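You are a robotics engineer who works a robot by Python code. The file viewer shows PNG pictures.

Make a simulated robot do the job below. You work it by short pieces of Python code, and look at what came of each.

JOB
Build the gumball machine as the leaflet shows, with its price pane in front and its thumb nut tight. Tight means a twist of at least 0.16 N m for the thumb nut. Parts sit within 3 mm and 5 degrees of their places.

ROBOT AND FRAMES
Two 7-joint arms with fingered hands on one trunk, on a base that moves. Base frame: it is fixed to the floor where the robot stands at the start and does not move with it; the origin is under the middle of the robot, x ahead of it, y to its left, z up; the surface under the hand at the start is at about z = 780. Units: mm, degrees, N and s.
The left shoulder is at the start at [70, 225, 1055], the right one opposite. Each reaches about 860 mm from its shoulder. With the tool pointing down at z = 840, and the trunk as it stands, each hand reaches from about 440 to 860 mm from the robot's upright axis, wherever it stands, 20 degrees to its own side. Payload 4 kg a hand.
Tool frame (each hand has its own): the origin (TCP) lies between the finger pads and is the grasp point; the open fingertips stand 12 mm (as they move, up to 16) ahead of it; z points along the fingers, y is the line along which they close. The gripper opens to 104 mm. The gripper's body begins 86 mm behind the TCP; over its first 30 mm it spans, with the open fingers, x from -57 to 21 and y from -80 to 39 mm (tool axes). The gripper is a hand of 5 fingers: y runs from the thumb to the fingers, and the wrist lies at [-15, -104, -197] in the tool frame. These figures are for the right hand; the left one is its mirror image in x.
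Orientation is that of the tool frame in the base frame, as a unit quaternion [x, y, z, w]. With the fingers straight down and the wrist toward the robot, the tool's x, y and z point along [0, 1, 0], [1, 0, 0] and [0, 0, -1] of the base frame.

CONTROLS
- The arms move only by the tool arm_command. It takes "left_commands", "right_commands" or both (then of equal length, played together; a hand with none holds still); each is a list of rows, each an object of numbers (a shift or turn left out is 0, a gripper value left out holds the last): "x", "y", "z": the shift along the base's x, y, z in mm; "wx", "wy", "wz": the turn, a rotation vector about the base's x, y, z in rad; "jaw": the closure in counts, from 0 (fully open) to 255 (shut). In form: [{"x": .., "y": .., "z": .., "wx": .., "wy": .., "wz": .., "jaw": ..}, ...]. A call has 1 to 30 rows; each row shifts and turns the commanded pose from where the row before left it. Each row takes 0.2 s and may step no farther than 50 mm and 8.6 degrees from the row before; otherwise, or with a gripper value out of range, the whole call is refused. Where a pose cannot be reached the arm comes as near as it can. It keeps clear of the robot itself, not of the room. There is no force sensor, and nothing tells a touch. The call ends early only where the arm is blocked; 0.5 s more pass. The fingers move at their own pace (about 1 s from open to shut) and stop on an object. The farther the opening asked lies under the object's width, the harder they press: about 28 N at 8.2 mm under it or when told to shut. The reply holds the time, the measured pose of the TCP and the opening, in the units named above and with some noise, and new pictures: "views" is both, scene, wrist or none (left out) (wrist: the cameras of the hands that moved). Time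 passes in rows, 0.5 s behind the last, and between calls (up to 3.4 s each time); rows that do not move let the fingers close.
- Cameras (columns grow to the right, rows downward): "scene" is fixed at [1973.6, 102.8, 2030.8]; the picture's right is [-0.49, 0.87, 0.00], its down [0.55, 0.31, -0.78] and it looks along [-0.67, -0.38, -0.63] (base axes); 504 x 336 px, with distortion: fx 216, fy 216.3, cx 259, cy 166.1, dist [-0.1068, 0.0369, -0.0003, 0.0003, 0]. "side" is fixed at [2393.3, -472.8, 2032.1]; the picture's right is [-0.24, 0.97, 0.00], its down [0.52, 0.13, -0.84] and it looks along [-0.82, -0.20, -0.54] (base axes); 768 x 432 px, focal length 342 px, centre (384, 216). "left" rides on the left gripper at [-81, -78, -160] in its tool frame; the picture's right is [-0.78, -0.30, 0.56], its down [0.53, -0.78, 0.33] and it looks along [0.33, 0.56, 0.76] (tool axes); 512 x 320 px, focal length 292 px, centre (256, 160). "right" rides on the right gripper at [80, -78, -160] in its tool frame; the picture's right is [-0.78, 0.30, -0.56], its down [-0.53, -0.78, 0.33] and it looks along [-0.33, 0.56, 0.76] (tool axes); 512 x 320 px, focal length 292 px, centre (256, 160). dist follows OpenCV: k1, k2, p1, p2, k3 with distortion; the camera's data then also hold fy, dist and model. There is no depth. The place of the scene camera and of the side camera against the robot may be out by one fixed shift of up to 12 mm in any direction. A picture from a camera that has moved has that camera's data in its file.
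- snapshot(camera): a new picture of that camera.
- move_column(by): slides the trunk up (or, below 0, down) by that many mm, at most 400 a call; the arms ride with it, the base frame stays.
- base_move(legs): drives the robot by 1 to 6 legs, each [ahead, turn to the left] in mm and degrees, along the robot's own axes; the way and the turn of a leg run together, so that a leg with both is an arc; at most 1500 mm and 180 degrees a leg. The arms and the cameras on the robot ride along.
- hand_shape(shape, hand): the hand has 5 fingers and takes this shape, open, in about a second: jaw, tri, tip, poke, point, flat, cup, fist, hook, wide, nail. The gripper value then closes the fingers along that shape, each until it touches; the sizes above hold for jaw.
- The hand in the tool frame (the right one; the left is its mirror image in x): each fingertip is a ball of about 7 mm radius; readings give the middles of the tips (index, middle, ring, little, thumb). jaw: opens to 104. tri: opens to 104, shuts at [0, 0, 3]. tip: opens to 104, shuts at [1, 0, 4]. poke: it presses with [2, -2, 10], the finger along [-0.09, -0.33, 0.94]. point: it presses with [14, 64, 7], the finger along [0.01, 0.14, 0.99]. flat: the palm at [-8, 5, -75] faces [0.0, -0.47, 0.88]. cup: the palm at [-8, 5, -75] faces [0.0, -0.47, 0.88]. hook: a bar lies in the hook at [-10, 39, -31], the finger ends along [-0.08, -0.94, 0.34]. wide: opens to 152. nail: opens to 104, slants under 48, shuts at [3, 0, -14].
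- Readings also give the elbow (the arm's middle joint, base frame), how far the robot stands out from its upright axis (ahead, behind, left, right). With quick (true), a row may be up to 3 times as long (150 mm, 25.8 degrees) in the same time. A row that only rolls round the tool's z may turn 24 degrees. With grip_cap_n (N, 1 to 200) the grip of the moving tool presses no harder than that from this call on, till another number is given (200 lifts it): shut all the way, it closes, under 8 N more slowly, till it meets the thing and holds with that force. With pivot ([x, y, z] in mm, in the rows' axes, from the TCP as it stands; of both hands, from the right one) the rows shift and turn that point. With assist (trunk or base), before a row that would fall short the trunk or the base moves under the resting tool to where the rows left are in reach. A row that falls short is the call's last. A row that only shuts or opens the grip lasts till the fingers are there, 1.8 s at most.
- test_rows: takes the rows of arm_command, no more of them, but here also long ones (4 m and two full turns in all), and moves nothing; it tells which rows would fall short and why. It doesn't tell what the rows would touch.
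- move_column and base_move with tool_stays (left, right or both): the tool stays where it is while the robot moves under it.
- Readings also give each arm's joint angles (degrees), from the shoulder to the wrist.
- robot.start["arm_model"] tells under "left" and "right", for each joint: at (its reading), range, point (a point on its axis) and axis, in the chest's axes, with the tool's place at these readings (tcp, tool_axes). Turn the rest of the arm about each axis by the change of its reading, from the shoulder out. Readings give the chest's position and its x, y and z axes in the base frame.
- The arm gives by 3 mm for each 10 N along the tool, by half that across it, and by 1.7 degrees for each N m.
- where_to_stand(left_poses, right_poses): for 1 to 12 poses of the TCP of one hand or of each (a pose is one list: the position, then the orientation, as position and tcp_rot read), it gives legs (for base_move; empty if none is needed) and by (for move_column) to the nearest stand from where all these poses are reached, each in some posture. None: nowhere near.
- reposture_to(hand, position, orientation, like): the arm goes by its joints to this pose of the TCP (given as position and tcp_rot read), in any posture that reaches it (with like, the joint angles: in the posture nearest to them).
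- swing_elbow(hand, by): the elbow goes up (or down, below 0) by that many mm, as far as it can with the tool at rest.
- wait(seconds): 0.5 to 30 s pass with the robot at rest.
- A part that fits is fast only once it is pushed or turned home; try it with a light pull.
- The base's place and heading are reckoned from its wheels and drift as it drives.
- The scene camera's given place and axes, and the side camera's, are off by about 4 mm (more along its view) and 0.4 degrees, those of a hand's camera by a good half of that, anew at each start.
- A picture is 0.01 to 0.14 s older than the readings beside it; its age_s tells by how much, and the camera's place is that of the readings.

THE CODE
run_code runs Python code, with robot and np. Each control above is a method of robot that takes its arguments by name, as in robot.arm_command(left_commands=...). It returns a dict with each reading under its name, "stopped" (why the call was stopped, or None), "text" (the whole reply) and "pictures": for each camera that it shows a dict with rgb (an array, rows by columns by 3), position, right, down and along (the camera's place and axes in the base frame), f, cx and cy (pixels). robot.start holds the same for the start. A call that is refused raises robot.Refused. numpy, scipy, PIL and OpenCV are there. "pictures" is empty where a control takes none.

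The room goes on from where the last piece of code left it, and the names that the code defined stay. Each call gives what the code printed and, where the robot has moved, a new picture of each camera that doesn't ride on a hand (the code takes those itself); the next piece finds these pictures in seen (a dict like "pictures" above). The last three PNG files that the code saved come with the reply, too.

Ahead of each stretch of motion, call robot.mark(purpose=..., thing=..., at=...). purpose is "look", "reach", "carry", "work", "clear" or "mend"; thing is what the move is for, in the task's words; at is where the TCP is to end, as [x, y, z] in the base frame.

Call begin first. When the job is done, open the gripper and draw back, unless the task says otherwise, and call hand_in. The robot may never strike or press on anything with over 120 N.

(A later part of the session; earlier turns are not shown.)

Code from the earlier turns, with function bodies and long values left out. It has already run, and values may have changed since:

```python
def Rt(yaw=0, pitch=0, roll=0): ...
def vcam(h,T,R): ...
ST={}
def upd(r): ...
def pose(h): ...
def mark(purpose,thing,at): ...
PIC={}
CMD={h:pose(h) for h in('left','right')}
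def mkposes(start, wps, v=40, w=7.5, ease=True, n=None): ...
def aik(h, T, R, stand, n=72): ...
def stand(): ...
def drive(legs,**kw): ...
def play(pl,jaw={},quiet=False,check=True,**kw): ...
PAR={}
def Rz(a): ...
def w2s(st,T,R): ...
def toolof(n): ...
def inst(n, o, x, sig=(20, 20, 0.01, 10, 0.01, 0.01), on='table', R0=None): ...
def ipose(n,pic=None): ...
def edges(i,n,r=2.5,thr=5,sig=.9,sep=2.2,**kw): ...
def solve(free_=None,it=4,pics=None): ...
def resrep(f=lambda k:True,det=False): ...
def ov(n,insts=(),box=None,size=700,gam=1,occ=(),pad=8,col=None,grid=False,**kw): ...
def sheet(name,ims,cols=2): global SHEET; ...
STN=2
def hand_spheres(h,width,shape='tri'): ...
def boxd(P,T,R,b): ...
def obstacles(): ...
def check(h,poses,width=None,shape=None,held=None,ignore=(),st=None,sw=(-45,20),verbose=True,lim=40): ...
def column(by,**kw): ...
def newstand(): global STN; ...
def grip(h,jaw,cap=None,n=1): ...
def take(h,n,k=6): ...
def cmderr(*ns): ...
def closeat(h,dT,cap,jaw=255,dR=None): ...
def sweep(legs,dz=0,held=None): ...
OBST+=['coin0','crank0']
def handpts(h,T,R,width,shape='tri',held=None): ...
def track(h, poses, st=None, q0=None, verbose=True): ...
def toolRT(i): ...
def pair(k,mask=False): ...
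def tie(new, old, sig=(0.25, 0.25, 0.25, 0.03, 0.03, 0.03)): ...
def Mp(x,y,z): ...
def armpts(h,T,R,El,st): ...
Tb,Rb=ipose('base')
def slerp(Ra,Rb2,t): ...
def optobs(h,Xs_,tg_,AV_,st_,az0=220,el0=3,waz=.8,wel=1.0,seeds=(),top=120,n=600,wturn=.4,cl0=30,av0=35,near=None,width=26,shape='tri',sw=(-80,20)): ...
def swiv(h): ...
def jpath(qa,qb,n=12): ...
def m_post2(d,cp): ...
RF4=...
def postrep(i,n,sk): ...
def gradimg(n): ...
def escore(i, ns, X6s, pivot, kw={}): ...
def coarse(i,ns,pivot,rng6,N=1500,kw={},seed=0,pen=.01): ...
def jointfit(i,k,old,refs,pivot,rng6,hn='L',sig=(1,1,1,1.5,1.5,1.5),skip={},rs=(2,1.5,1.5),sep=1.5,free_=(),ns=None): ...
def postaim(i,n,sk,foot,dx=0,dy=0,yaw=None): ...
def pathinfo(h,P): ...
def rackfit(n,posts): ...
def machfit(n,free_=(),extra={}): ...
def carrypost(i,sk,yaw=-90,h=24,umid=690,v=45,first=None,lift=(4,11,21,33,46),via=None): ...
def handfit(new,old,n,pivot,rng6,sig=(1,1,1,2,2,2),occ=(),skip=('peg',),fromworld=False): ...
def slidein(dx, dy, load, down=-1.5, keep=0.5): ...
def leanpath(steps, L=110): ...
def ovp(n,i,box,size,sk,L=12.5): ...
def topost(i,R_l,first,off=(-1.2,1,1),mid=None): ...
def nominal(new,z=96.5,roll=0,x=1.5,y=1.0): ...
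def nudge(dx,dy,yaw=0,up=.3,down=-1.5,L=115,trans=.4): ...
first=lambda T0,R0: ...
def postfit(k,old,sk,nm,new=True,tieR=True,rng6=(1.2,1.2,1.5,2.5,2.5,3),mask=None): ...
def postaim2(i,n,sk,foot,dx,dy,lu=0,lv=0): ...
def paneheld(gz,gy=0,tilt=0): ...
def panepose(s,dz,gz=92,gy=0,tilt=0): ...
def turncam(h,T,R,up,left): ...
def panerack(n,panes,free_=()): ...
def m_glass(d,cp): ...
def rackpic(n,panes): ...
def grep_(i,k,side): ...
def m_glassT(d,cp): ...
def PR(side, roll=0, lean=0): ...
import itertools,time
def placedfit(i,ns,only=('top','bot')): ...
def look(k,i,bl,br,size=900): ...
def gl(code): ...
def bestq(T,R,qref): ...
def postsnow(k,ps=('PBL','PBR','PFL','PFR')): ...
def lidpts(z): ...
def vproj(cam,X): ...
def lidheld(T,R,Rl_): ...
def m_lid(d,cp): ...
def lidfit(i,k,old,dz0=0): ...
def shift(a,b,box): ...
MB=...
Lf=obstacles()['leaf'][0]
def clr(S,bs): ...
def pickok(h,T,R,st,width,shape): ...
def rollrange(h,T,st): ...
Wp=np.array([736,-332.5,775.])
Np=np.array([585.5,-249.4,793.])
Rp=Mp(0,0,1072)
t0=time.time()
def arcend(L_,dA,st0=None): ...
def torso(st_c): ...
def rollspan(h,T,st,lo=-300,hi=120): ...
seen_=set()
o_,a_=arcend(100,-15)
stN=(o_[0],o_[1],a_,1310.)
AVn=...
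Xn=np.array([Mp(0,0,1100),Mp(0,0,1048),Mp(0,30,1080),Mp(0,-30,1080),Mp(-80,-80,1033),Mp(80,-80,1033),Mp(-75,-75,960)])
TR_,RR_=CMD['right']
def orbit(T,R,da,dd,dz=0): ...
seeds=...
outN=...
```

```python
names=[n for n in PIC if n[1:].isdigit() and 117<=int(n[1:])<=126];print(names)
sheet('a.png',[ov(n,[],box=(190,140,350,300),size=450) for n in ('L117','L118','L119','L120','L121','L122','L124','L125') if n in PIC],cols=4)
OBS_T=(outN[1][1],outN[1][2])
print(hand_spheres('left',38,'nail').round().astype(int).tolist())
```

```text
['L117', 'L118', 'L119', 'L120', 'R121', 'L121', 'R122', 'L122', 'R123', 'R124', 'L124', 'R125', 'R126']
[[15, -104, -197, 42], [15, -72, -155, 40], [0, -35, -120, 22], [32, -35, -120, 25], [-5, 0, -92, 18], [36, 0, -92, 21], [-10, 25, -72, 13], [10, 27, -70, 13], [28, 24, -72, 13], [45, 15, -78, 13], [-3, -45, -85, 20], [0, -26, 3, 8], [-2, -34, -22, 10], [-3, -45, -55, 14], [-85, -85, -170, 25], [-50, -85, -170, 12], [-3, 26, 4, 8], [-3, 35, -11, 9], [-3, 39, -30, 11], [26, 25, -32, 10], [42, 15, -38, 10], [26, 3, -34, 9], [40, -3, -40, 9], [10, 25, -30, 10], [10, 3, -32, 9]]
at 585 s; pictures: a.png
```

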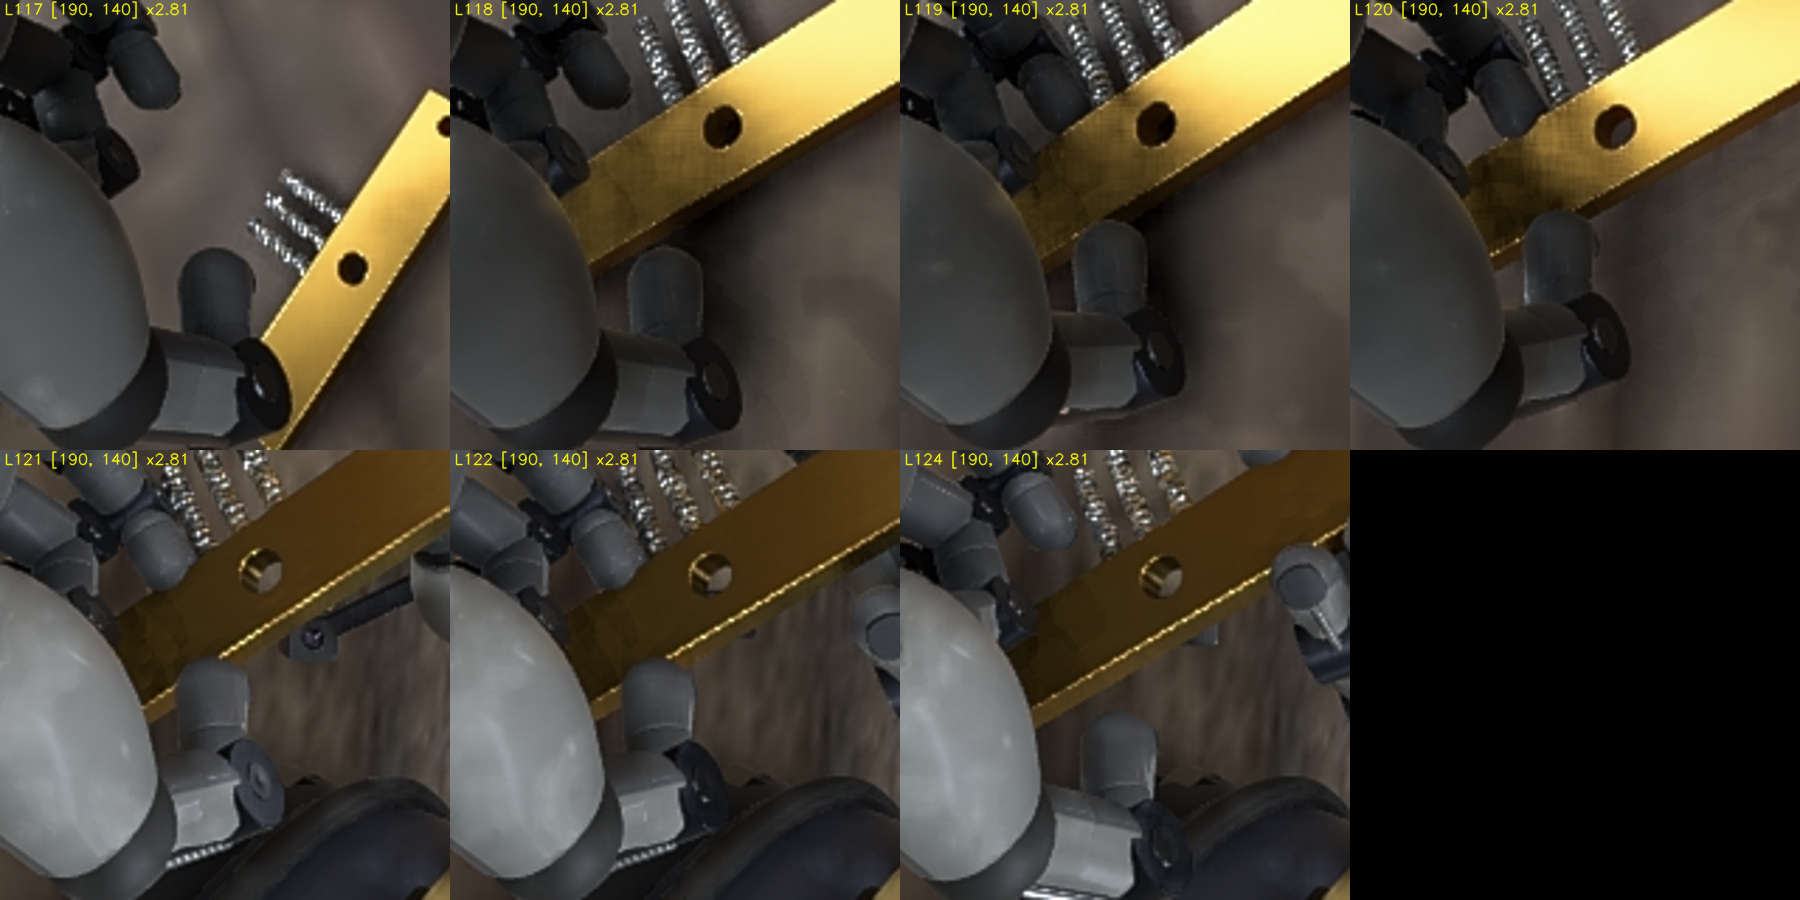

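```python
T0,R0=CMD['left']
Wh=np.array([700,-300,1110.]);s0=stand()
pre=np.r_[Rz(15)[:2,:2]@(Wh[:2]-o_)+np.array(s0[:2]),Wh[2]];print(pre)
P=mkposes((T0+[0,0,1.5],R0),[(T0+[0,0,30],R0)],n=2,ease=False)+mkposes((T0+[0,0,30],R0),[(T0+[12,6,62],R0),(T0+[90,50,80],Rt(-50)),(pre,Rt(-45))],v=45)
pathinfo('left',P);check('left',P,width=56,shape='tri')
closeat('left',np.array([0,0,1.5]),22,jaw=112)
if ST['left_gripper_width']<50: grip('left',112,n=2)
mark('clear','lid',pre)
play({'left':P})
take('right','R234');tie('R234','R233',(1,1,.3,.08,.08,.08))
RF6={**RF4,'lidM':dict(sep=1.5,skip=('hole','foot','bs','obB','obL'))}
for r_ in (3,2,1.5):
    for j,kw in RF6.items(): edges(j,'R234',r=r_,occ=[q for q in OBST if q!=j],**kw)
    solve(['pic_R234','p_lidM'],pics=['R234'],it=2)
print(PAR['p_lidM']['x']);cmderr('R234')
sweep([[100,-15]]);sweep([[100,-15]],dz=-118)
sheet('a.png',[ov('R234',['lidM','base'],box=(0,0,270,200),size=900),ov('R234',[],box=(0,0,400,320),size=900)],cols=2)
```

```text
[ 730.38  -55.85 1110.  ]
end q [  91.   55. -113.   91.   57.  -42.   59.] min margin 34 max q2 55 elb [ 616.  311. 1426.] leaf 219 n 11
check 11 {'hand-base': (18, 0, 24), 'hand-lidM': (1, 0, 19)}
left w 59.7 [[-8.0, 35.8, 4.2], [9.1, 36.7, 3.6], [24.8, -6.9, -54.8], [35.6, -7.7, -63.0], [0.0, -36.6, 2.2]] t 587.7 None
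EXTRA {"left joints allow a turn about the tool's z of": [20.0, -140.0]}
left at [ 732.7  -56.9 1110.1] ypr [-45.3  -0.   -0.1] err [ 2.3 -1.   0.1] [-0.1  0.1 -0.3] w 60.1 q [89, 55, -110, 90, 56, -43, 57] elb [ 615  313 1418] {'cam': 268, 'wrist': 310, 'fore': 339, 'leaf': 275} n 11 t 590.4
[ -0.34  -0.29 253.18  -0.21   0.15  -0.1 ]
R234 seen-cmd [-0.26 -1.41 -0.79] [0.07 0.6  0.14] reads [ 1.1 -0.8  0.3] [-2.8 -1.3 -1.9]
sweep ends [128. 111.] -63.0 {'right hand-deckM': 59, 'right hand-PFR': 35, 'right hand-lidM': 44}
sweep ends [128. 111.] -63.0 {'right hand-table': 47, 'right hand-bodyM': 52, 'right hand-deckM': 50, 'right hand-PFR': 55}
at 590 s; pictures: scene, side, a.png
```

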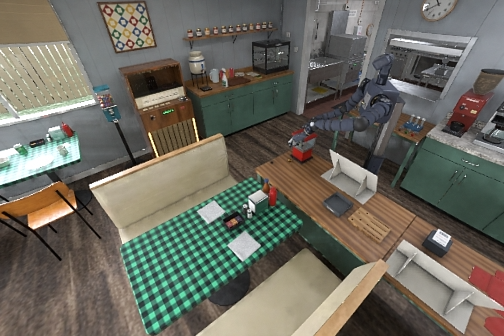

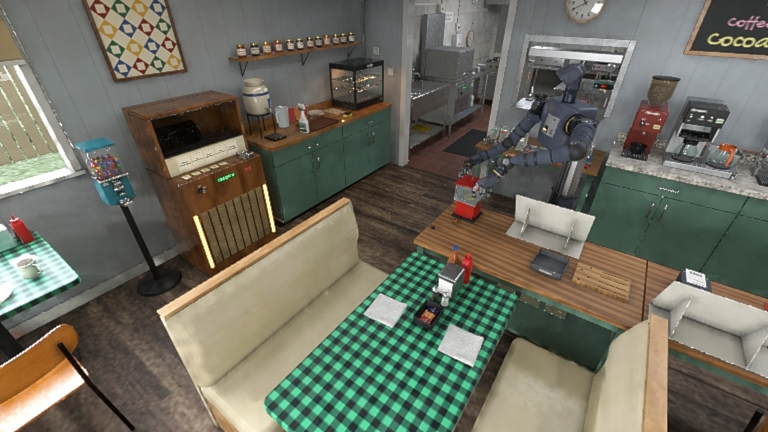

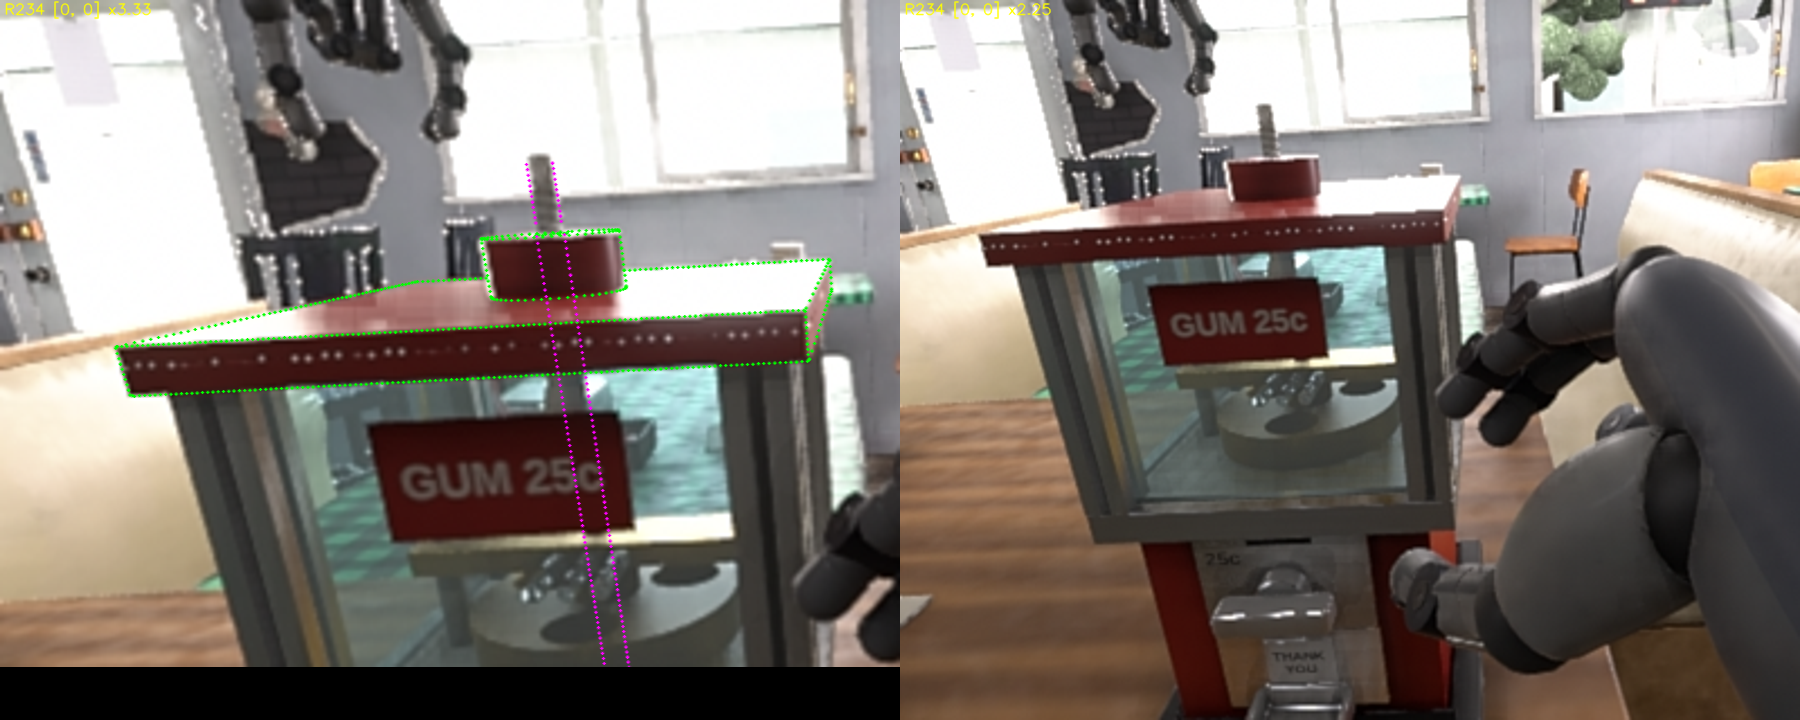

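```python
def sim(h,q0,start,wps,st,v=45,w=7.5,label='',shape='tri',width=40):
    P_=mkposes(start,wps,v,w);o=track(h,P_,st=st,q0=q0,verbose=False)
    if len(o)<len(P_): print(label,'FAR at',len(o),len(P_));return o[-1][0],P_[-1]
    qs=np.array([q0]+[x[0] for x in o])
    print(label,'n',len(P_),'end',o[-1][0].round().astype(int).tolist(),'min mg',round(min(x[1] for x in o)),'max step',round(np.abs(np.diff(qs,axis=0)).max()),'elb z',int(min(x[2][2] for x in o)),int(max(x[2][2] for x in o)),'arm clr',round(min(clr(armpts(h,*p,x[2],st),MB+[Lf]) for x,p in zip(o,P_))),'hand clr',round(min(clr(handpts(h,*p,width,shape),MB[::2]) for p in P_)))
    return o[-1][0],P_[-1]
for zc in (1310,1340):
    stN=(o_[0],o_[1],a_,zc);q=np.array(ST['left_joint angles']);p=(np.array([700,-300,1110.-(1428-zc)]),Rt(-60))
    q,p=sim('left',q,p,[(Wp+[0,0,60],Rt(-60)),(Wp,Rt(-60))],stN,label='washer',shape='nail')
    q,p=sim('left',q,p,[(Wp+[-5,5,60],Rt(-60)),((660,-280,1040),Rt(-75)),(Rp+[60,-10,25],Rt(-90)),(Rp,Rt(-90)),(Rp+[0,0,-25],Rt(-90))],stN,label='rod',shape='nail')
    q,p=sim('left',q,p,[(Rp+[0,0,25],Rt(-90)),(Rp+[140,-10,25],Rt(-125)),((620,-245,960),Rt(-135)),(Np+[6,0,60],Rt(-135)),(Np,Rt(-135))],stN,label='nut')
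    q,p=sim('left',q,p,[(Np+[10,0,60],Rt(-135)),((625,-245,960),Rt(-135)),(Rp+[130,-10,30],Rt(-110)),(Rp+[0,0,25],Rt(-75)),(Rp+[0,0,10],Rt(-75))],stN,label='rod')
    for rep_ in range(2):
        q,p=sim('left',q,p,[(Rp,Rt(y_)) for y_ in (-120,-180,-240,-270)],stN,w=15,label='cw')
        q,p=sim('left',q,p,[(Rp,Rt(y_)) for y_ in (-240,-180,-120,-75)],stN,w=15,label='ccw')
    Tr=np.r_[Rz(-15)[:2,:2]@(CMD['right'][0][:2]-np.array(s0[:2]))+o_,CMD['right'][0][2]-(1428-zc)];p=(Tr,Rz(-15)@CMD['right'][1])
    q,p=sim('right',np.array(ST['right_joint angles']),p,[((Tr+OBS_T[0])/2+[0,-25,25],slerp(p[1],OBS_T[1],.5)),OBS_T],stN,label='right obs');print()
```

```text
washer n 7 end [64, 30, -115, 41, 70, -15, 45] min mg 31 max step 9 elb z 1174 1290 arm clr 73 hand clr 60
rod n 14 end [89, 57, -104, 132, 48, -58, 61] min mg 11 max step 12 elb z 1189 1329 arm clr 84 hand clr 2
nut n 14 end [56, 45, -93, 66, 123, -37, -79] min mg 11 max step 23 elb z 1169 1325 arm clr 76 hand clr 17
rod n 14 end [90, 54, -97, 135, 49, -74, 77] min mg 9 max step 21 elb z 1182 1318 arm clr 80 hand clr 20
cw n 14 end [104, 21, -118, 89, 125, -99, -147] min mg 10 max step 28 elb z 1282 1378 arm clr 154 hand clr 26
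ccw n 14 end [105, 50, -116, 135, 48, -65, 85] min mg 9 max step 35 elb z 1359 1400 arm clr 156 hand clr 26
cw n 14 end [104, 21, -118, 89, 125, -99, -147] min mg 10 max step 33 elb z 1318 1378 arm clr 156 hand clr 26
ccw n 14 end [105, 50, -116, 135, 48, -65, 85] min mg 9 max step 35 elb z 1359 1400 arm clr 156 hand clr 26
right obs n 8 end [35, 13, -39, 68, 107, -54, -46] min mg 36 max step 5 elb z 1023 1053 arm clr 135 hand clr 24

washer n 7 end [57, 25, -105, 29, 84, -14, 23] min mg 27 max step 17 elb z 1168 1318 arm clr 58 hand clr 61
rod n 14 end [81, 57, -100, 130, 42, -58, 61] min mg 12 max step 16 elb z 1187 1334 arm clr 76 hand clr 2
nut n 14 end [49, 41, -85, 59, 120, -39, -82] min mg 12 max step 24 elb z 1170 1330 arm clr 72 hand clr 17
rod n 14 end [73, 53, -85, 134, 42, -78, 72] min mg 9 max step 20 elb z 1182 1314 arm clr 77 hand clr 20
cw n 14 end [98, 22, -114, 88, 120, -100, -146] min mg 11 max step 25 elb z 1273 1376 arm clr 154 hand clr 26
ccw n 14 end [97, 51, -114, 134, 42, -66, 85] min mg 10 max step 37 elb z 1358 1409 arm clr 156 hand clr 26
cw n 14 end [98, 22, -114, 88, 120, -100, -146] min mg 11 max step 35 elb z 1339 1384 arm clr 156 hand clr 26
ccw n 14 end [97, 51, -114, 134, 42, -66, 85] min mg 10 max step 37 elb z 1358 1409 arm clr 156 hand clr 26
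right obs n 7 end [34, 11, -37, 63, 108, -55, -52] min mg 34 max step 5 elb z 1053 1078 arm clr 135 hand clr 24
at 590 s; pictures: none, as the robot has not moved
```

```python
mark('reach','washer',Wp)
upd(robot.hand_shape(shape='nail',hand='left'))
sweep([[95,-15]])
r=drive([[95,-15]]);newstand();print(r['stopped'],stand())
print('clear after lowering',{h:round(min(clr(handpts(h,pose(h)[0]-[0,0,118],pose(h)[1],ST[h+'_gripper_width'],ST[h+'_shape']),MB+obstacles()['table']),99)) for h in CMD},clr(torso((*stand()[:3],1310)),[Lf]+MB))
column(-118)
pair(235)
sheet('a.png',[ov('L235',['washer0','nut0','lidM'],box=(0,0,512,320),size=900),ov('R235',['lidM','deckM','base'],box=(0,0,512,320),size=900)],cols=2)
```

```text
sweep ends [125. 115.] -63.0 {'right hand-deckM': 59, 'right hand-PFR': 36, 'right hand-lidM': 45}
left [ 704.47 -288.51 1109.8 ] ypr [-59.4    0.11  -0.01] w 94.6 q [88.8, 55.2, -110.3, 90.1, 56.3, -42.9, 57.5] elb [ 681.32   97.42 1418.8 ]
right [ 239.32 -416.69  961.6 ] ypr [-38.62  32.33  51.38] w 40.5 q [17.1, 22.5, -18.7, 52.1, 125.5, -62.8, -73.2] elb [ -97.8  -205.61 1144.9 ]
t 593.5 chest [ 125.48  115.73 1431.2 ] head -62.5 stopped None
None (np.float64(125.48248399133645), np.float64(115.73385939889842), -62.5, np.float64(1431.2))
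clear after lowering {'left': 99, 'right': 99} 102.85153612274046
left err [-1.4 -0.1  2.8] right err [-0.9  0.5  0.5] chest [ 124.8  116.7 1312.7] None
at 599 s; pictures: scene, side, a.png
```

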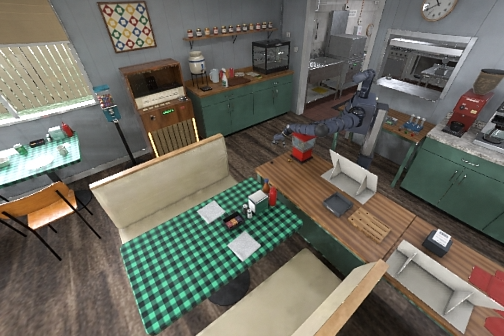

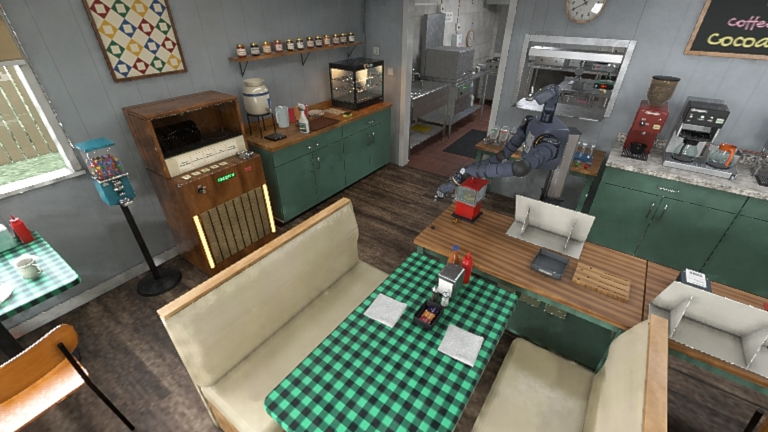

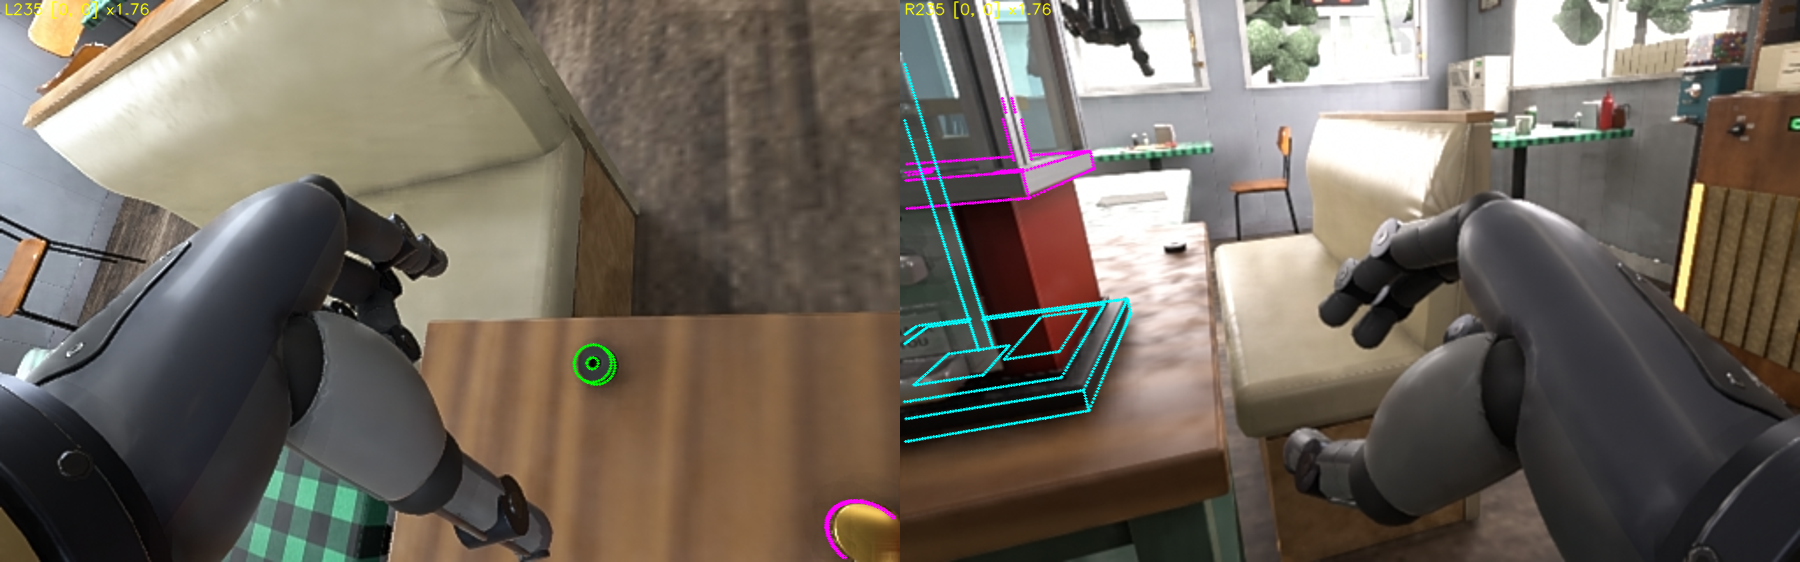

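```python
ns=['L235','R235'];FR=['st_%s'%STN]+['pic_'+n for n in ns]
for r_ in (5,3,2,1.5):
    edges('deckM','R235',r=r_,occ=[q for q in OBST if q!='deckM'],**RF4['deckM']);edges('base','R235',r=r_,occ=[q for q in OBST if q!='base'],skip=('rod','thr'));edges('bodyM','R235',r=r_,occ=[q for q in OBST if q!='bodyM']);edges('PFR','R235',r=r_,occ=['deckM'],**RF4['PFR'])
    edges('washer0','L235',r=r_,sep=1.5,skip=('uhole',));edges('washer0','R235',r=min(r_,2),sep=1.5,skip=('uhole','hole'));edges('nut0','L235',r=r_,sep=1.5)
    solve(FR,pics=ns,it=2)
resrep(lambda k:k[1] in ns);print(PAR['st_%s'%STN]['x']);cmderr(*ns)
sheet('a.png',[ov('L235',['washer0'],box=(315,185,360,230),size=450),ov('L235',['nut0'],box=(462,275,512,320),size=450),ov('R235',['washer0'],box=(140,125,170,155),size=450),ov('R235',['deckM','base','PFR'],box=(0,60,160,260),size=450)],cols=4)
```

```text
('deckM', 'R235', 'e') 73 med|r| 0.65 ; ('base', 'R235', 'e') 129 med|r| 0.66 ; ('bodyM', 'R235', 'e') 157 med|r| 0.18 ; ('PFR', 'R235', 'e') 445 med|r| 0.26 ; ('washer0', 'L235', 'e') 61 med|r| 0.10 ; ('washer0', 'R235', 'e') 10 med|r| 0.28 ; 
[ 8.38 -1.92  0.34]
L235 seen-cmd [-0.56 -0.15  1.47] [-0.03  0.19  0.01] reads [-1.4 -0.1  2.8] [ 1.2 -0.9  0.5]
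R235 seen-cmd [ 0.3   0.04 -1.89] [-0.22 -0.02 -0.09] reads [-0.9  0.5  0.5] [ 0.5  0.2 -1.1]
at 599 s; pictures: a.png
```

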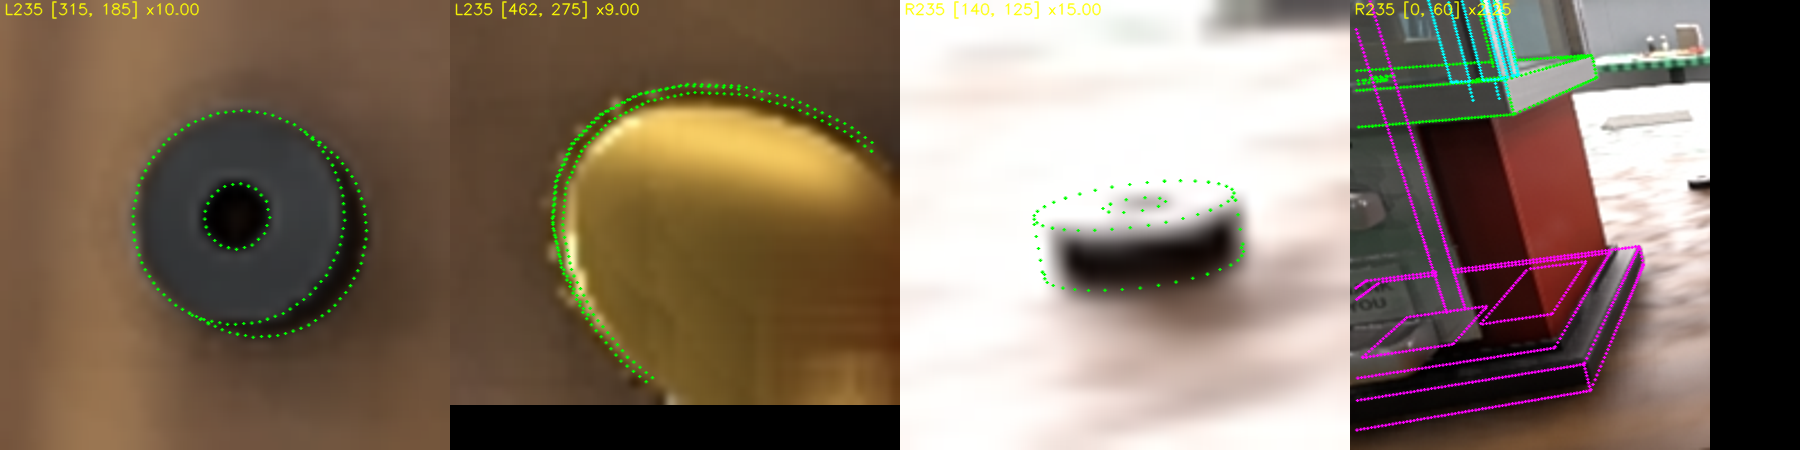

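```python
Rw=Rt(-60);wc=ipose('washer0')[0]
Tg,Rg=w2s(STN,np.r_[wc[:2],790.]-Rw@[-2,0,0],Rw);print(Tg)
P=mkposes(CMD['left'],[(Tg+[-3,4,70],Rg),(Tg,Rg)],v=40)
OBS_Ts=w2s(STN,*OBS_T)
Tr,Rr_=CMD['right'];PRr=mkposes(CMD['right'],[((Tr+OBS_Ts[0])/2+[0,-25,25],slerp(Rr_,OBS_Ts[1],.5)),OBS_Ts],n=len(P))
print(len(P),max(np.linalg.norm(a_[0]-b_[0]) for a_,b_ in zip(PRr,PRr[1:])))
pathinfo('left',P);pathinfo('right',PRr);check('right',PRr,width=40,shape='tri',sw=(-80,20));check('left',P,width=40,shape='nail',ignore=('washer0',))
play({'left':P,'right':PRr},{'left':[160]*len(P)})
pair(236)
def tablefit(i,n,rs=(6,4,2,1.5),skip=('uhole',)):
    for r_ in rs: edges(i,n,r=r_,sep=1.5,skip=skip);solve(['pic_'+n],pics=[n],it=2)
    resrep(lambda k:k[1]==n,det=True);cmderr(n);Tl,Rl_=ipose(i,n);Tt,Rt_=toolof(n);print(i,'in tool',(Rt_.T@(Tl-Tt)).round(2),'tips',PIC[n]['tips'])
tablefit('washer0','L236')
sheet('a.png',[ov('L236',['washer0'],box=(190,140,350,300),size=800),ov('R236',['lidM','base','PFR'],box=(0,0,512,320),size=1000)],cols=1)
```

```text
[ 728.71 -331.28  790.  ]
7 43.45007556026801
end q [  66.   30. -115.   44.   68.  -16.   46.] min margin 32 max q2 54 elb [ 613.   -6. 1185.] leaf 131 n 7
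end q [ 35.  14. -39.  69. 108. -53. -46.] min margin 37 max q2 23 elb [ -13. -255. 1056.] leaf 468 n 7
check 7 {'hand-PFR': (38, 6, 11), 'hand-lidM': (34, 6, 16)}
check 7 {'hand-table': (-2, 6, 16), 'hand-apron': (33, 6, 16)}
EXTRA {"left joints allow a turn about the tool's z of": [0.0, 0.0], "right joints allow a turn about the tool's z of": [190.0, -50.0]}
left at [ 730.5 -333.2  790.7] ypr [-60.4  -0.    0. ] err [ 1.8 -1.9  0.7] [ 0.   0.  -0.1] w 39.3 q [65, 31, -111, 44, 66, -18, 44] elb [ 616   -3 1182] {'cam': 154, 'wrist': 194, 'fore': 168, 'leaf': 152} n 7 t 603.6
right at [ 429.  -340.7  980.9] ypr [-15.   32.2  42.6] err [-1.  -1.9 -2. ] [-0.1  0.1 -0. ] w 40.5 q [34, 14, -38, 69, 107, -54, -46] elb [ -15 -254 1053] {'cam': 210, 'wrist': 177, 'fore': 254, 'leaf': 469} n 7 t 603.6
('washer0', 'L236', 'e') {'top': (0.24, 65), 'hole': (-0.32, 24), 'bot': (0.06, 34)}

L236 seen-cmd [ 3.27 -1.33  1.66] [-0.05 -0.09 -0.1 ] reads [ 1.8 -1.9  0.7] [ 4.9 -0.9  1.3]
washer0 in tool [-4.2  -2.79 11.53] tips [[-1.9, 26.4, -13.0], [9.0, -4.5, -46.5], [25.1, -7.1, -57.2], [35.6, -7.7, -63.0], [-0.9, -26.9, -14.3]]
at 604 s; pictures: scene, side, a.png
```

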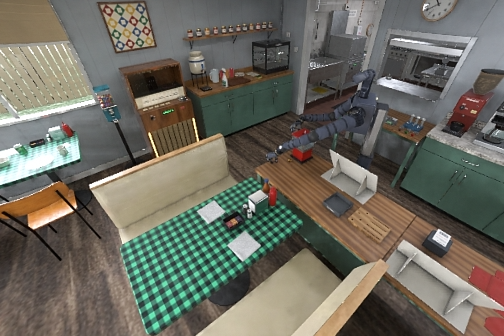

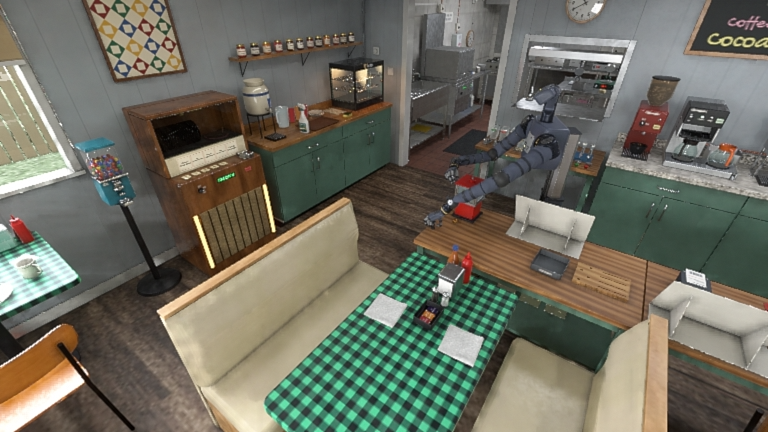

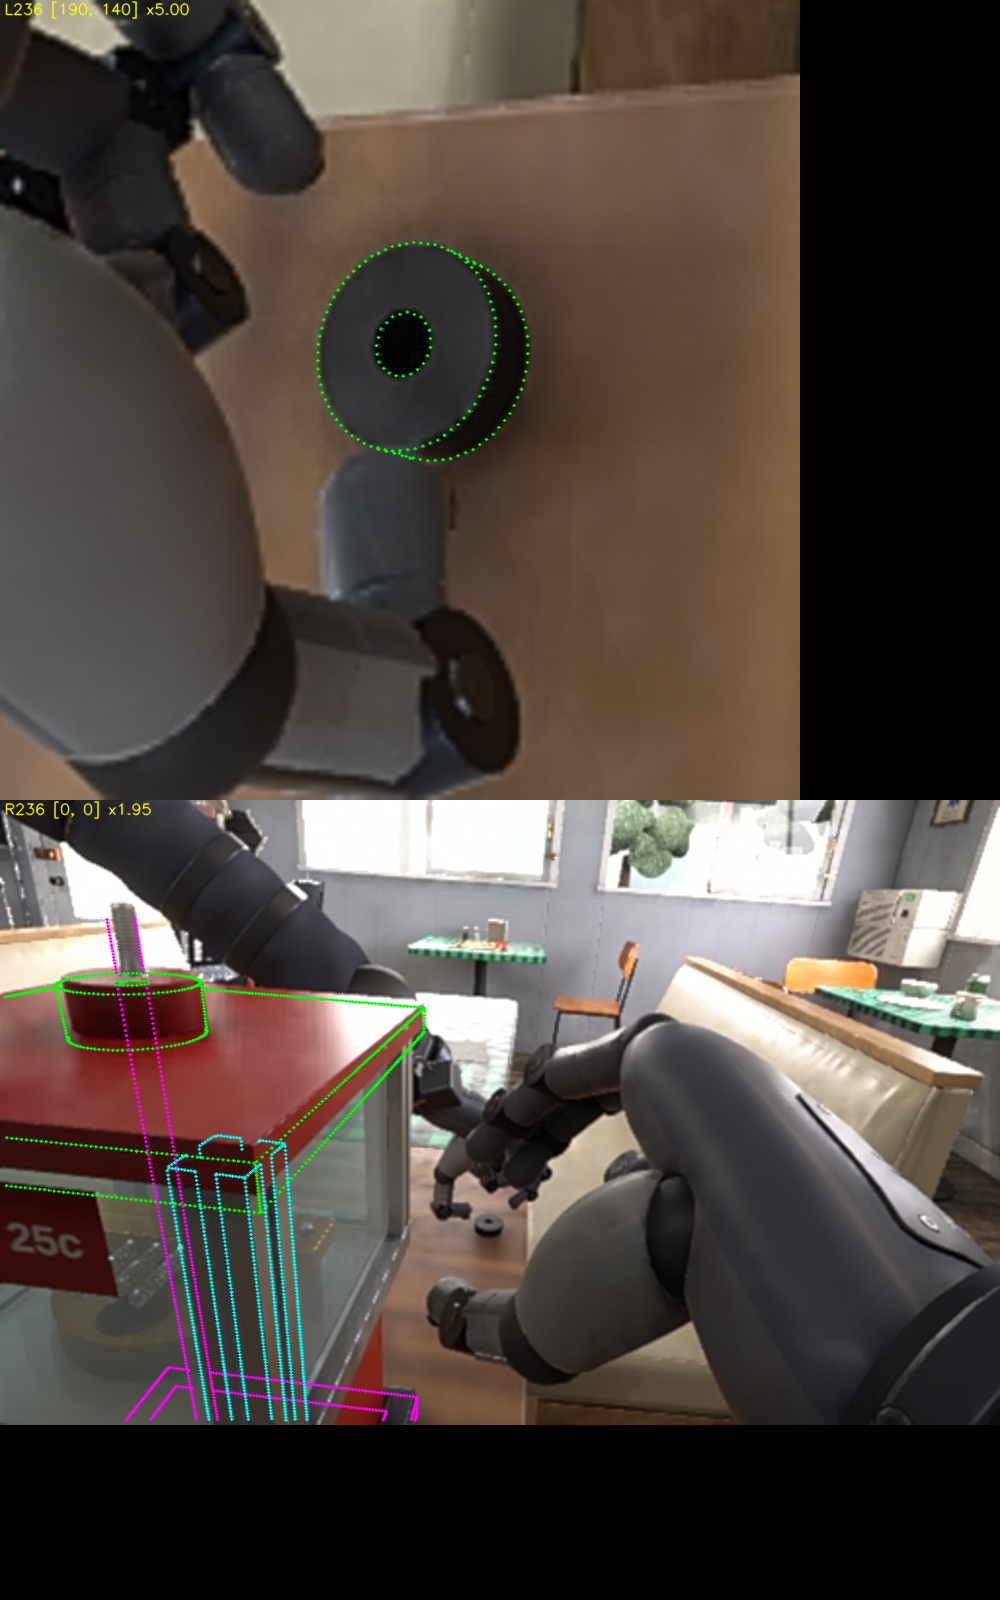

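```python
T0,R0=CMD['left'];d_=R0@np.array([-1.9,-1.7,0])
play({'left':[(T0+d_+[0,0,-5],R0),(T0+d_+[0,0,-11],R0),(T0+d_+[0,0,-15],R0),(T0+d_+[0,0,-17],R0)]})
pair(237);tablefit('washer0','L237')
sheet('a.png',[ov('L237',['washer0'],box=(190,140,350,300),size=800),ov('R237',[],box=(210,180,290,240),size=1000)],cols=2)
```

```text
EXTRA {"left joints allow a turn about the tool's z of": [0.0, 0.0]}
left at [ 726.4 -331.2  773.6] ypr [-60.4  -0.   -0.1] err [ 0.2 -0.5  0.6] [-0.   0.1 -0.1] w 39.3 q [63, 28, -113, 40, 70, -15, 43] elb [ 604   -9 1171] {'cam': 150, 'wrist': 191, 'fore': 161, 'leaf': 139} n 4 t 604.7
('washer0', 'L237', 'e') {'top': (0.1, 48), 'hole': (-0.45, 25), 'bot': (-0.0, 36)}

L237 seen-cmd [ 1.43 -1.08  1.05] [-0.08  0.02 -0.09] reads [ 0.2 -0.5  0.6] [ 2.6 -1.   0.9]
washer0 in tool [-0.81  0.06 -6.07] tips [[-1.9, 26.4, -13.0], [9.0, -4.5, -46.5], [25.1, -7.1, -57.2], [35.6, -7.7, -63.0], [-0.9, -26.9, -14.3]]
at 605 s; pictures: scene, side, a.png
```

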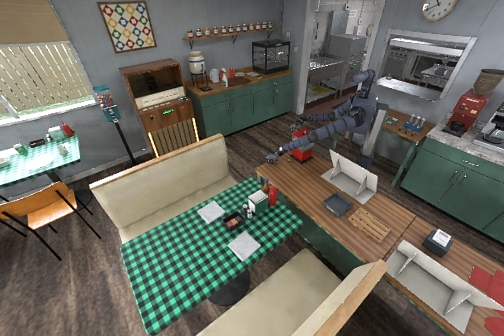

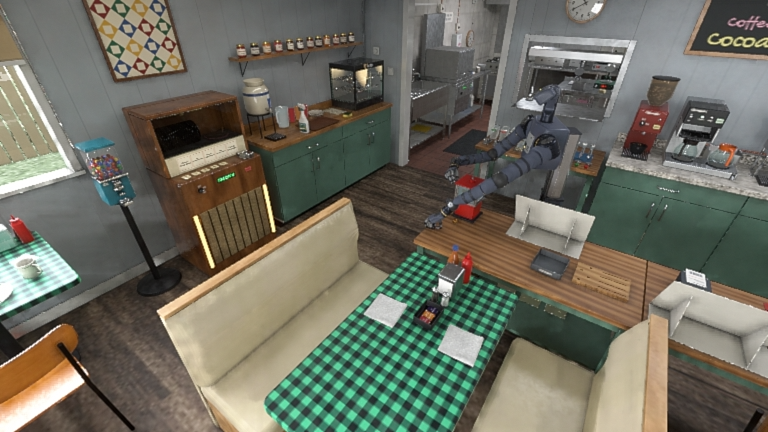

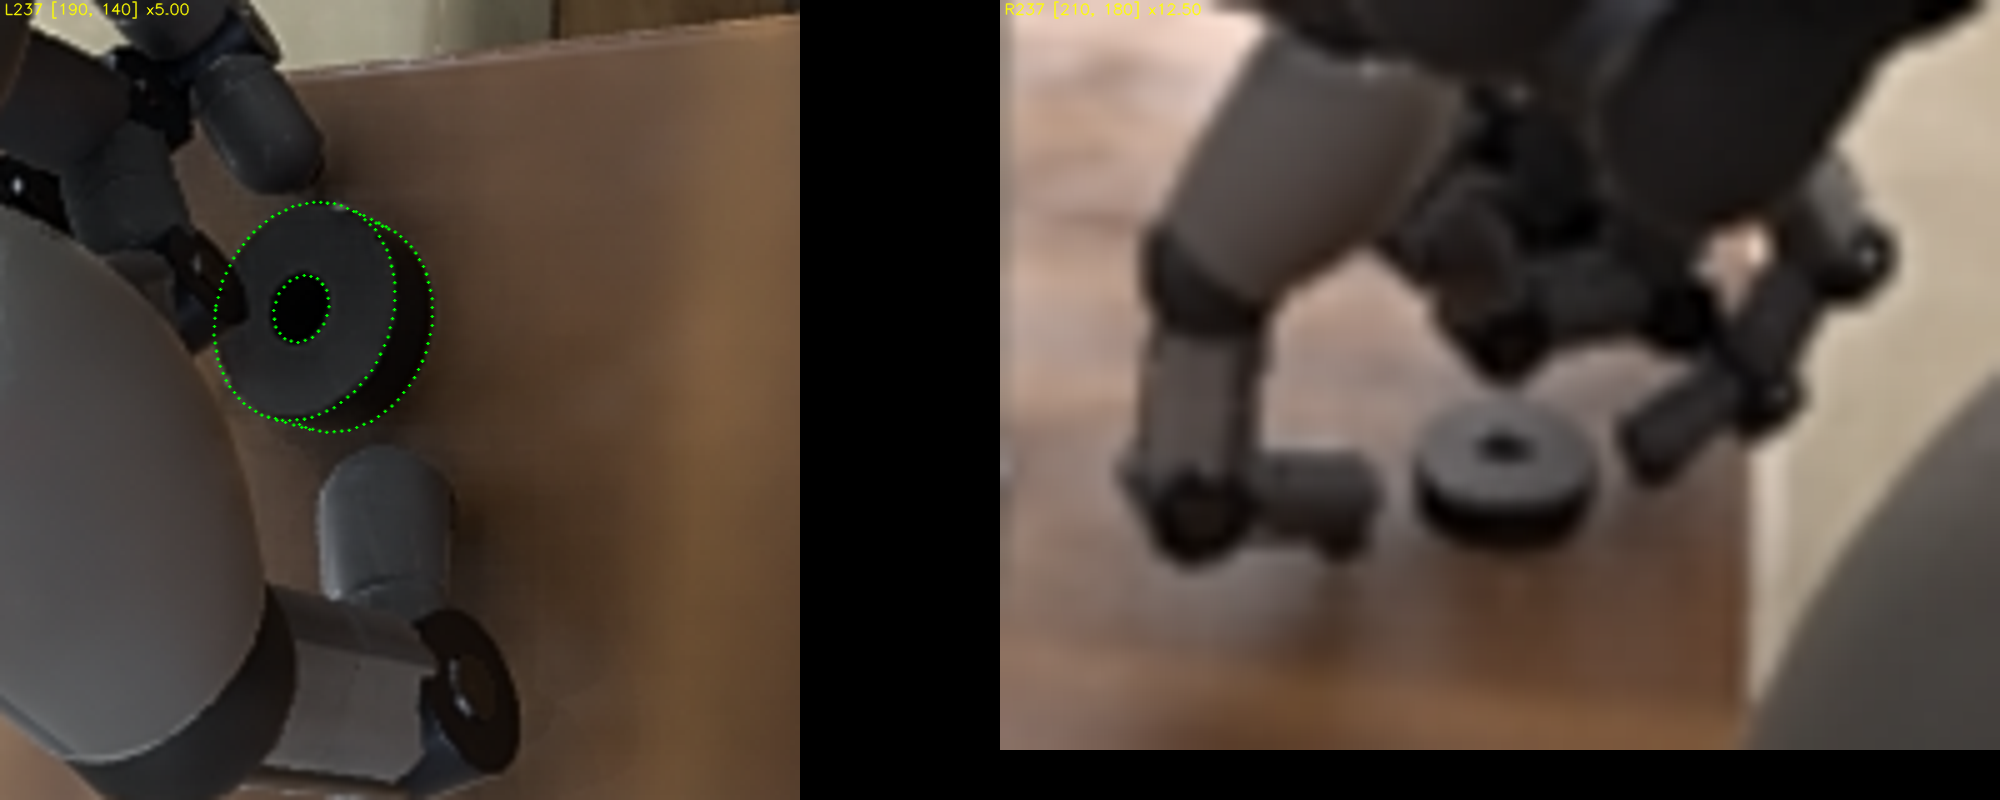

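```python
T0,R0=CMD['left']
play({'left':[(T0+R0@np.array([0.7,0.5,1.6]),R0)]})
grip('left',255,6)
if ST['left_gripper_width']>29: grip('left',255,6,n=3)
pair(238);tablefit('washer0','L238')
sheet('a.png',[ov('L238',['washer0'],box=(190,140,350,300),size=800),ov('R238',[],box=(210,180,290,240),size=900)],cols=2)
```

```text
EXTRA {"left joints allow a turn about the tool's z of": [0.0, 0.0]}
left at [ 729.1 -332.8  774.4] ypr [-60.4   0.1  -0. ] err [ 2. -2.  3.] [-0.1 -0.  -0.1] w 39.3 q [63, 28, -113, 39, 70, -15, 42] elb [ 602   -7 1172] {'cam': 152, 'wrist': 193, 'fore': 162, 'leaf': 138} n 1 t 605.2
left w 22.2 [[-2.2, 18.6, -13.9], [8.7, -4.4, -50.7], [25.7, -6.0, -58.8], [36.0, -7.0, -65.6], [-1.9, -20.2, -14.5]] t 606.7 None {}
('washer0', 'L238', 'e') {'top': (-0.05, 24), 'hole': (-0.41, 26), 'bot': (0.09, 21)}

L238 seen-cmd [ 0.66 -4.26  1.62] [-0.09 -0.09 -0.09] reads [ 1.5 -1.6  2.8] [ 1.  -1.1  0.1]
washer0 in tool [ 0.74 -2.81 -7.11] tips [[-2.2, 18.6, -13.9], [8.7, -4.4, -50.7], [25.7, -6.0, -58.8], [36.0, -7.0, -65.6], [-1.9, -20.2, -14.5]]
at 607 s; pictures: scene, side, a.png
```

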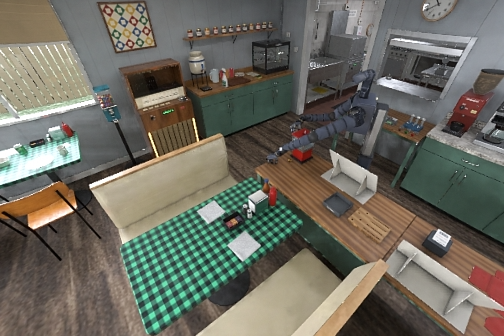

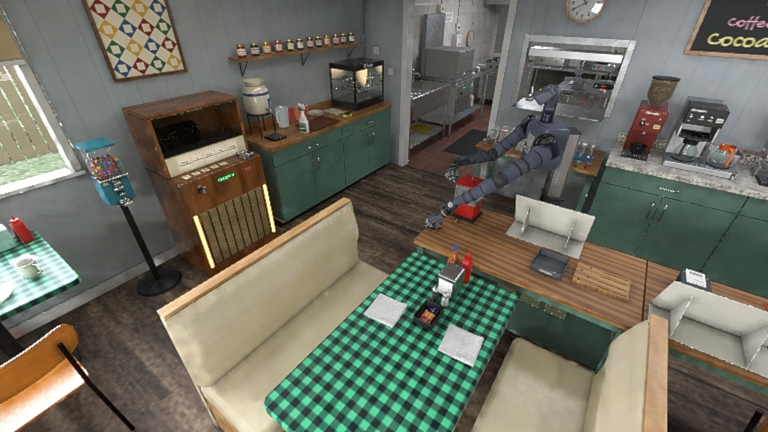

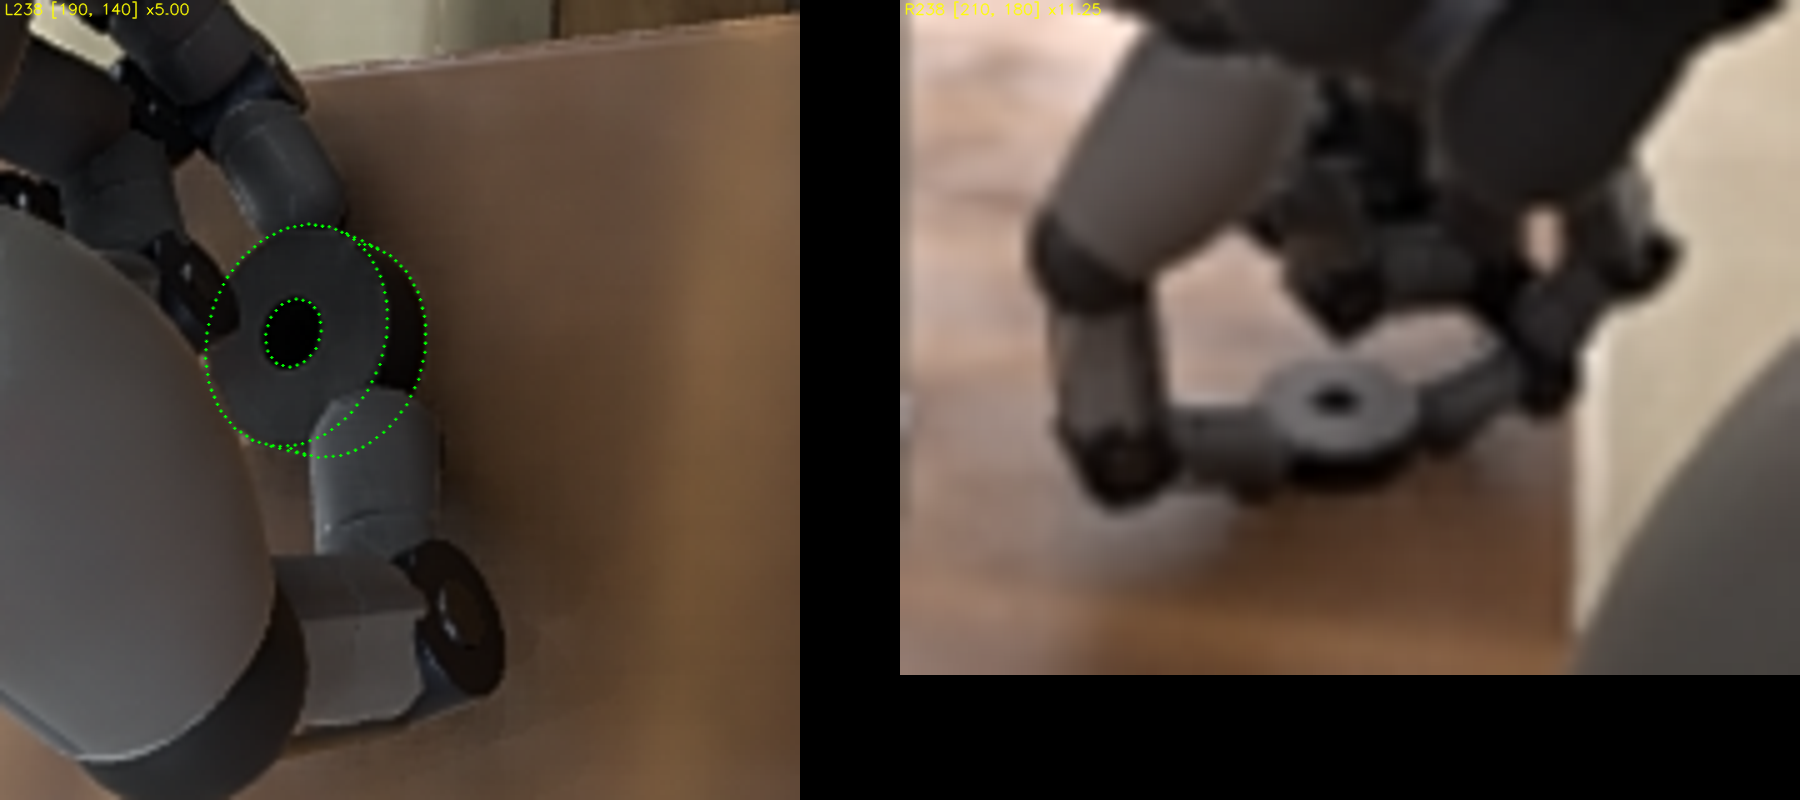

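```python
T0,R0=CMD['left'];OBST.remove('washer0')
mark('carry','washer',w2s(STN,Mp(0,0,1049.5-6),Rt(-90))[0])
play({'left':[(T0+[0,0,z],R0) for z in (6,14,22)]})
pair(239)
T,R=ipose('washer0','L238');Tt,Rt_=toolof('L238');inst('w0','washer',[*(Rt_.T@(T-Tt)),0,0,0],(2,2,2,.01,8,8),on='tool',R0=Rt_.T@R)
handfit('w239','w0','L239',(0,0,7),(3,2,3,15,15,.01),sig=(2,2,1.5,.01,8,8),skip=('uhole',))
def wrep(i): 
    T,R=toolRT(i);print(i,'bottom centre in tool',T.round(2),'axis',(-R[:,2]).round(3),'tilt',np.degrees(np.arccos(-R[2,2])).round(1))
wrep('w239');print(PIC['L239']['tips'])
sheet('a.png',[ov('L239',['w239'],box=(200,150,320,270),size=600),ov('L239',[],box=(200,150,320,270),size=600,gam=.7),ov('R239',[],box=(210,170,290,230),size=600)],cols=3)
```

```text
EXTRA {"left joints allow a turn about the tool's z of": [0.0, -60.0]}
left at [ 727.4 -331.1  795.7] ypr [-60.4  -0.    0. ] err [ 0.3 -0.3  2.3] [ 0.   0.  -0.1] w 21.1 q [66, 32, -112, 46, 63, -18, 49] elb [ 619   -2 1186] {'cam': 150, 'wrist': 191, 'fore': 168, 'leaf': 157} n 3 t 607.7
coarse [ 0.07 -0.1  -0.26  0.54 -0.43  0.  ] gain 1.01
('w239', 'L239', 'e') 72 med|r| 0.22 ; 
TCP in part [ 0.95 -3.25 -7.01] [-60.07   1.55  -0.79]
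tips in part [[7.1, -19.8, 6.7], [7.5, 5.4, 50.9], [-12.0, 13.3, 7.7]]
w239 bottom centre in tool [ 0.7  -3.1  -7.11] axis [ 0.01 -0.03  1.  ] tilt 1.7
[[-3.1, 17.8, -13.2], [9.2, -2.7, -58.1], [24.7, -6.3, -65.0], [36.6, -6.2, -70.0], [-3.2, -20.4, -15.2]]
at 608 s; pictures: scene, side, a.png
```

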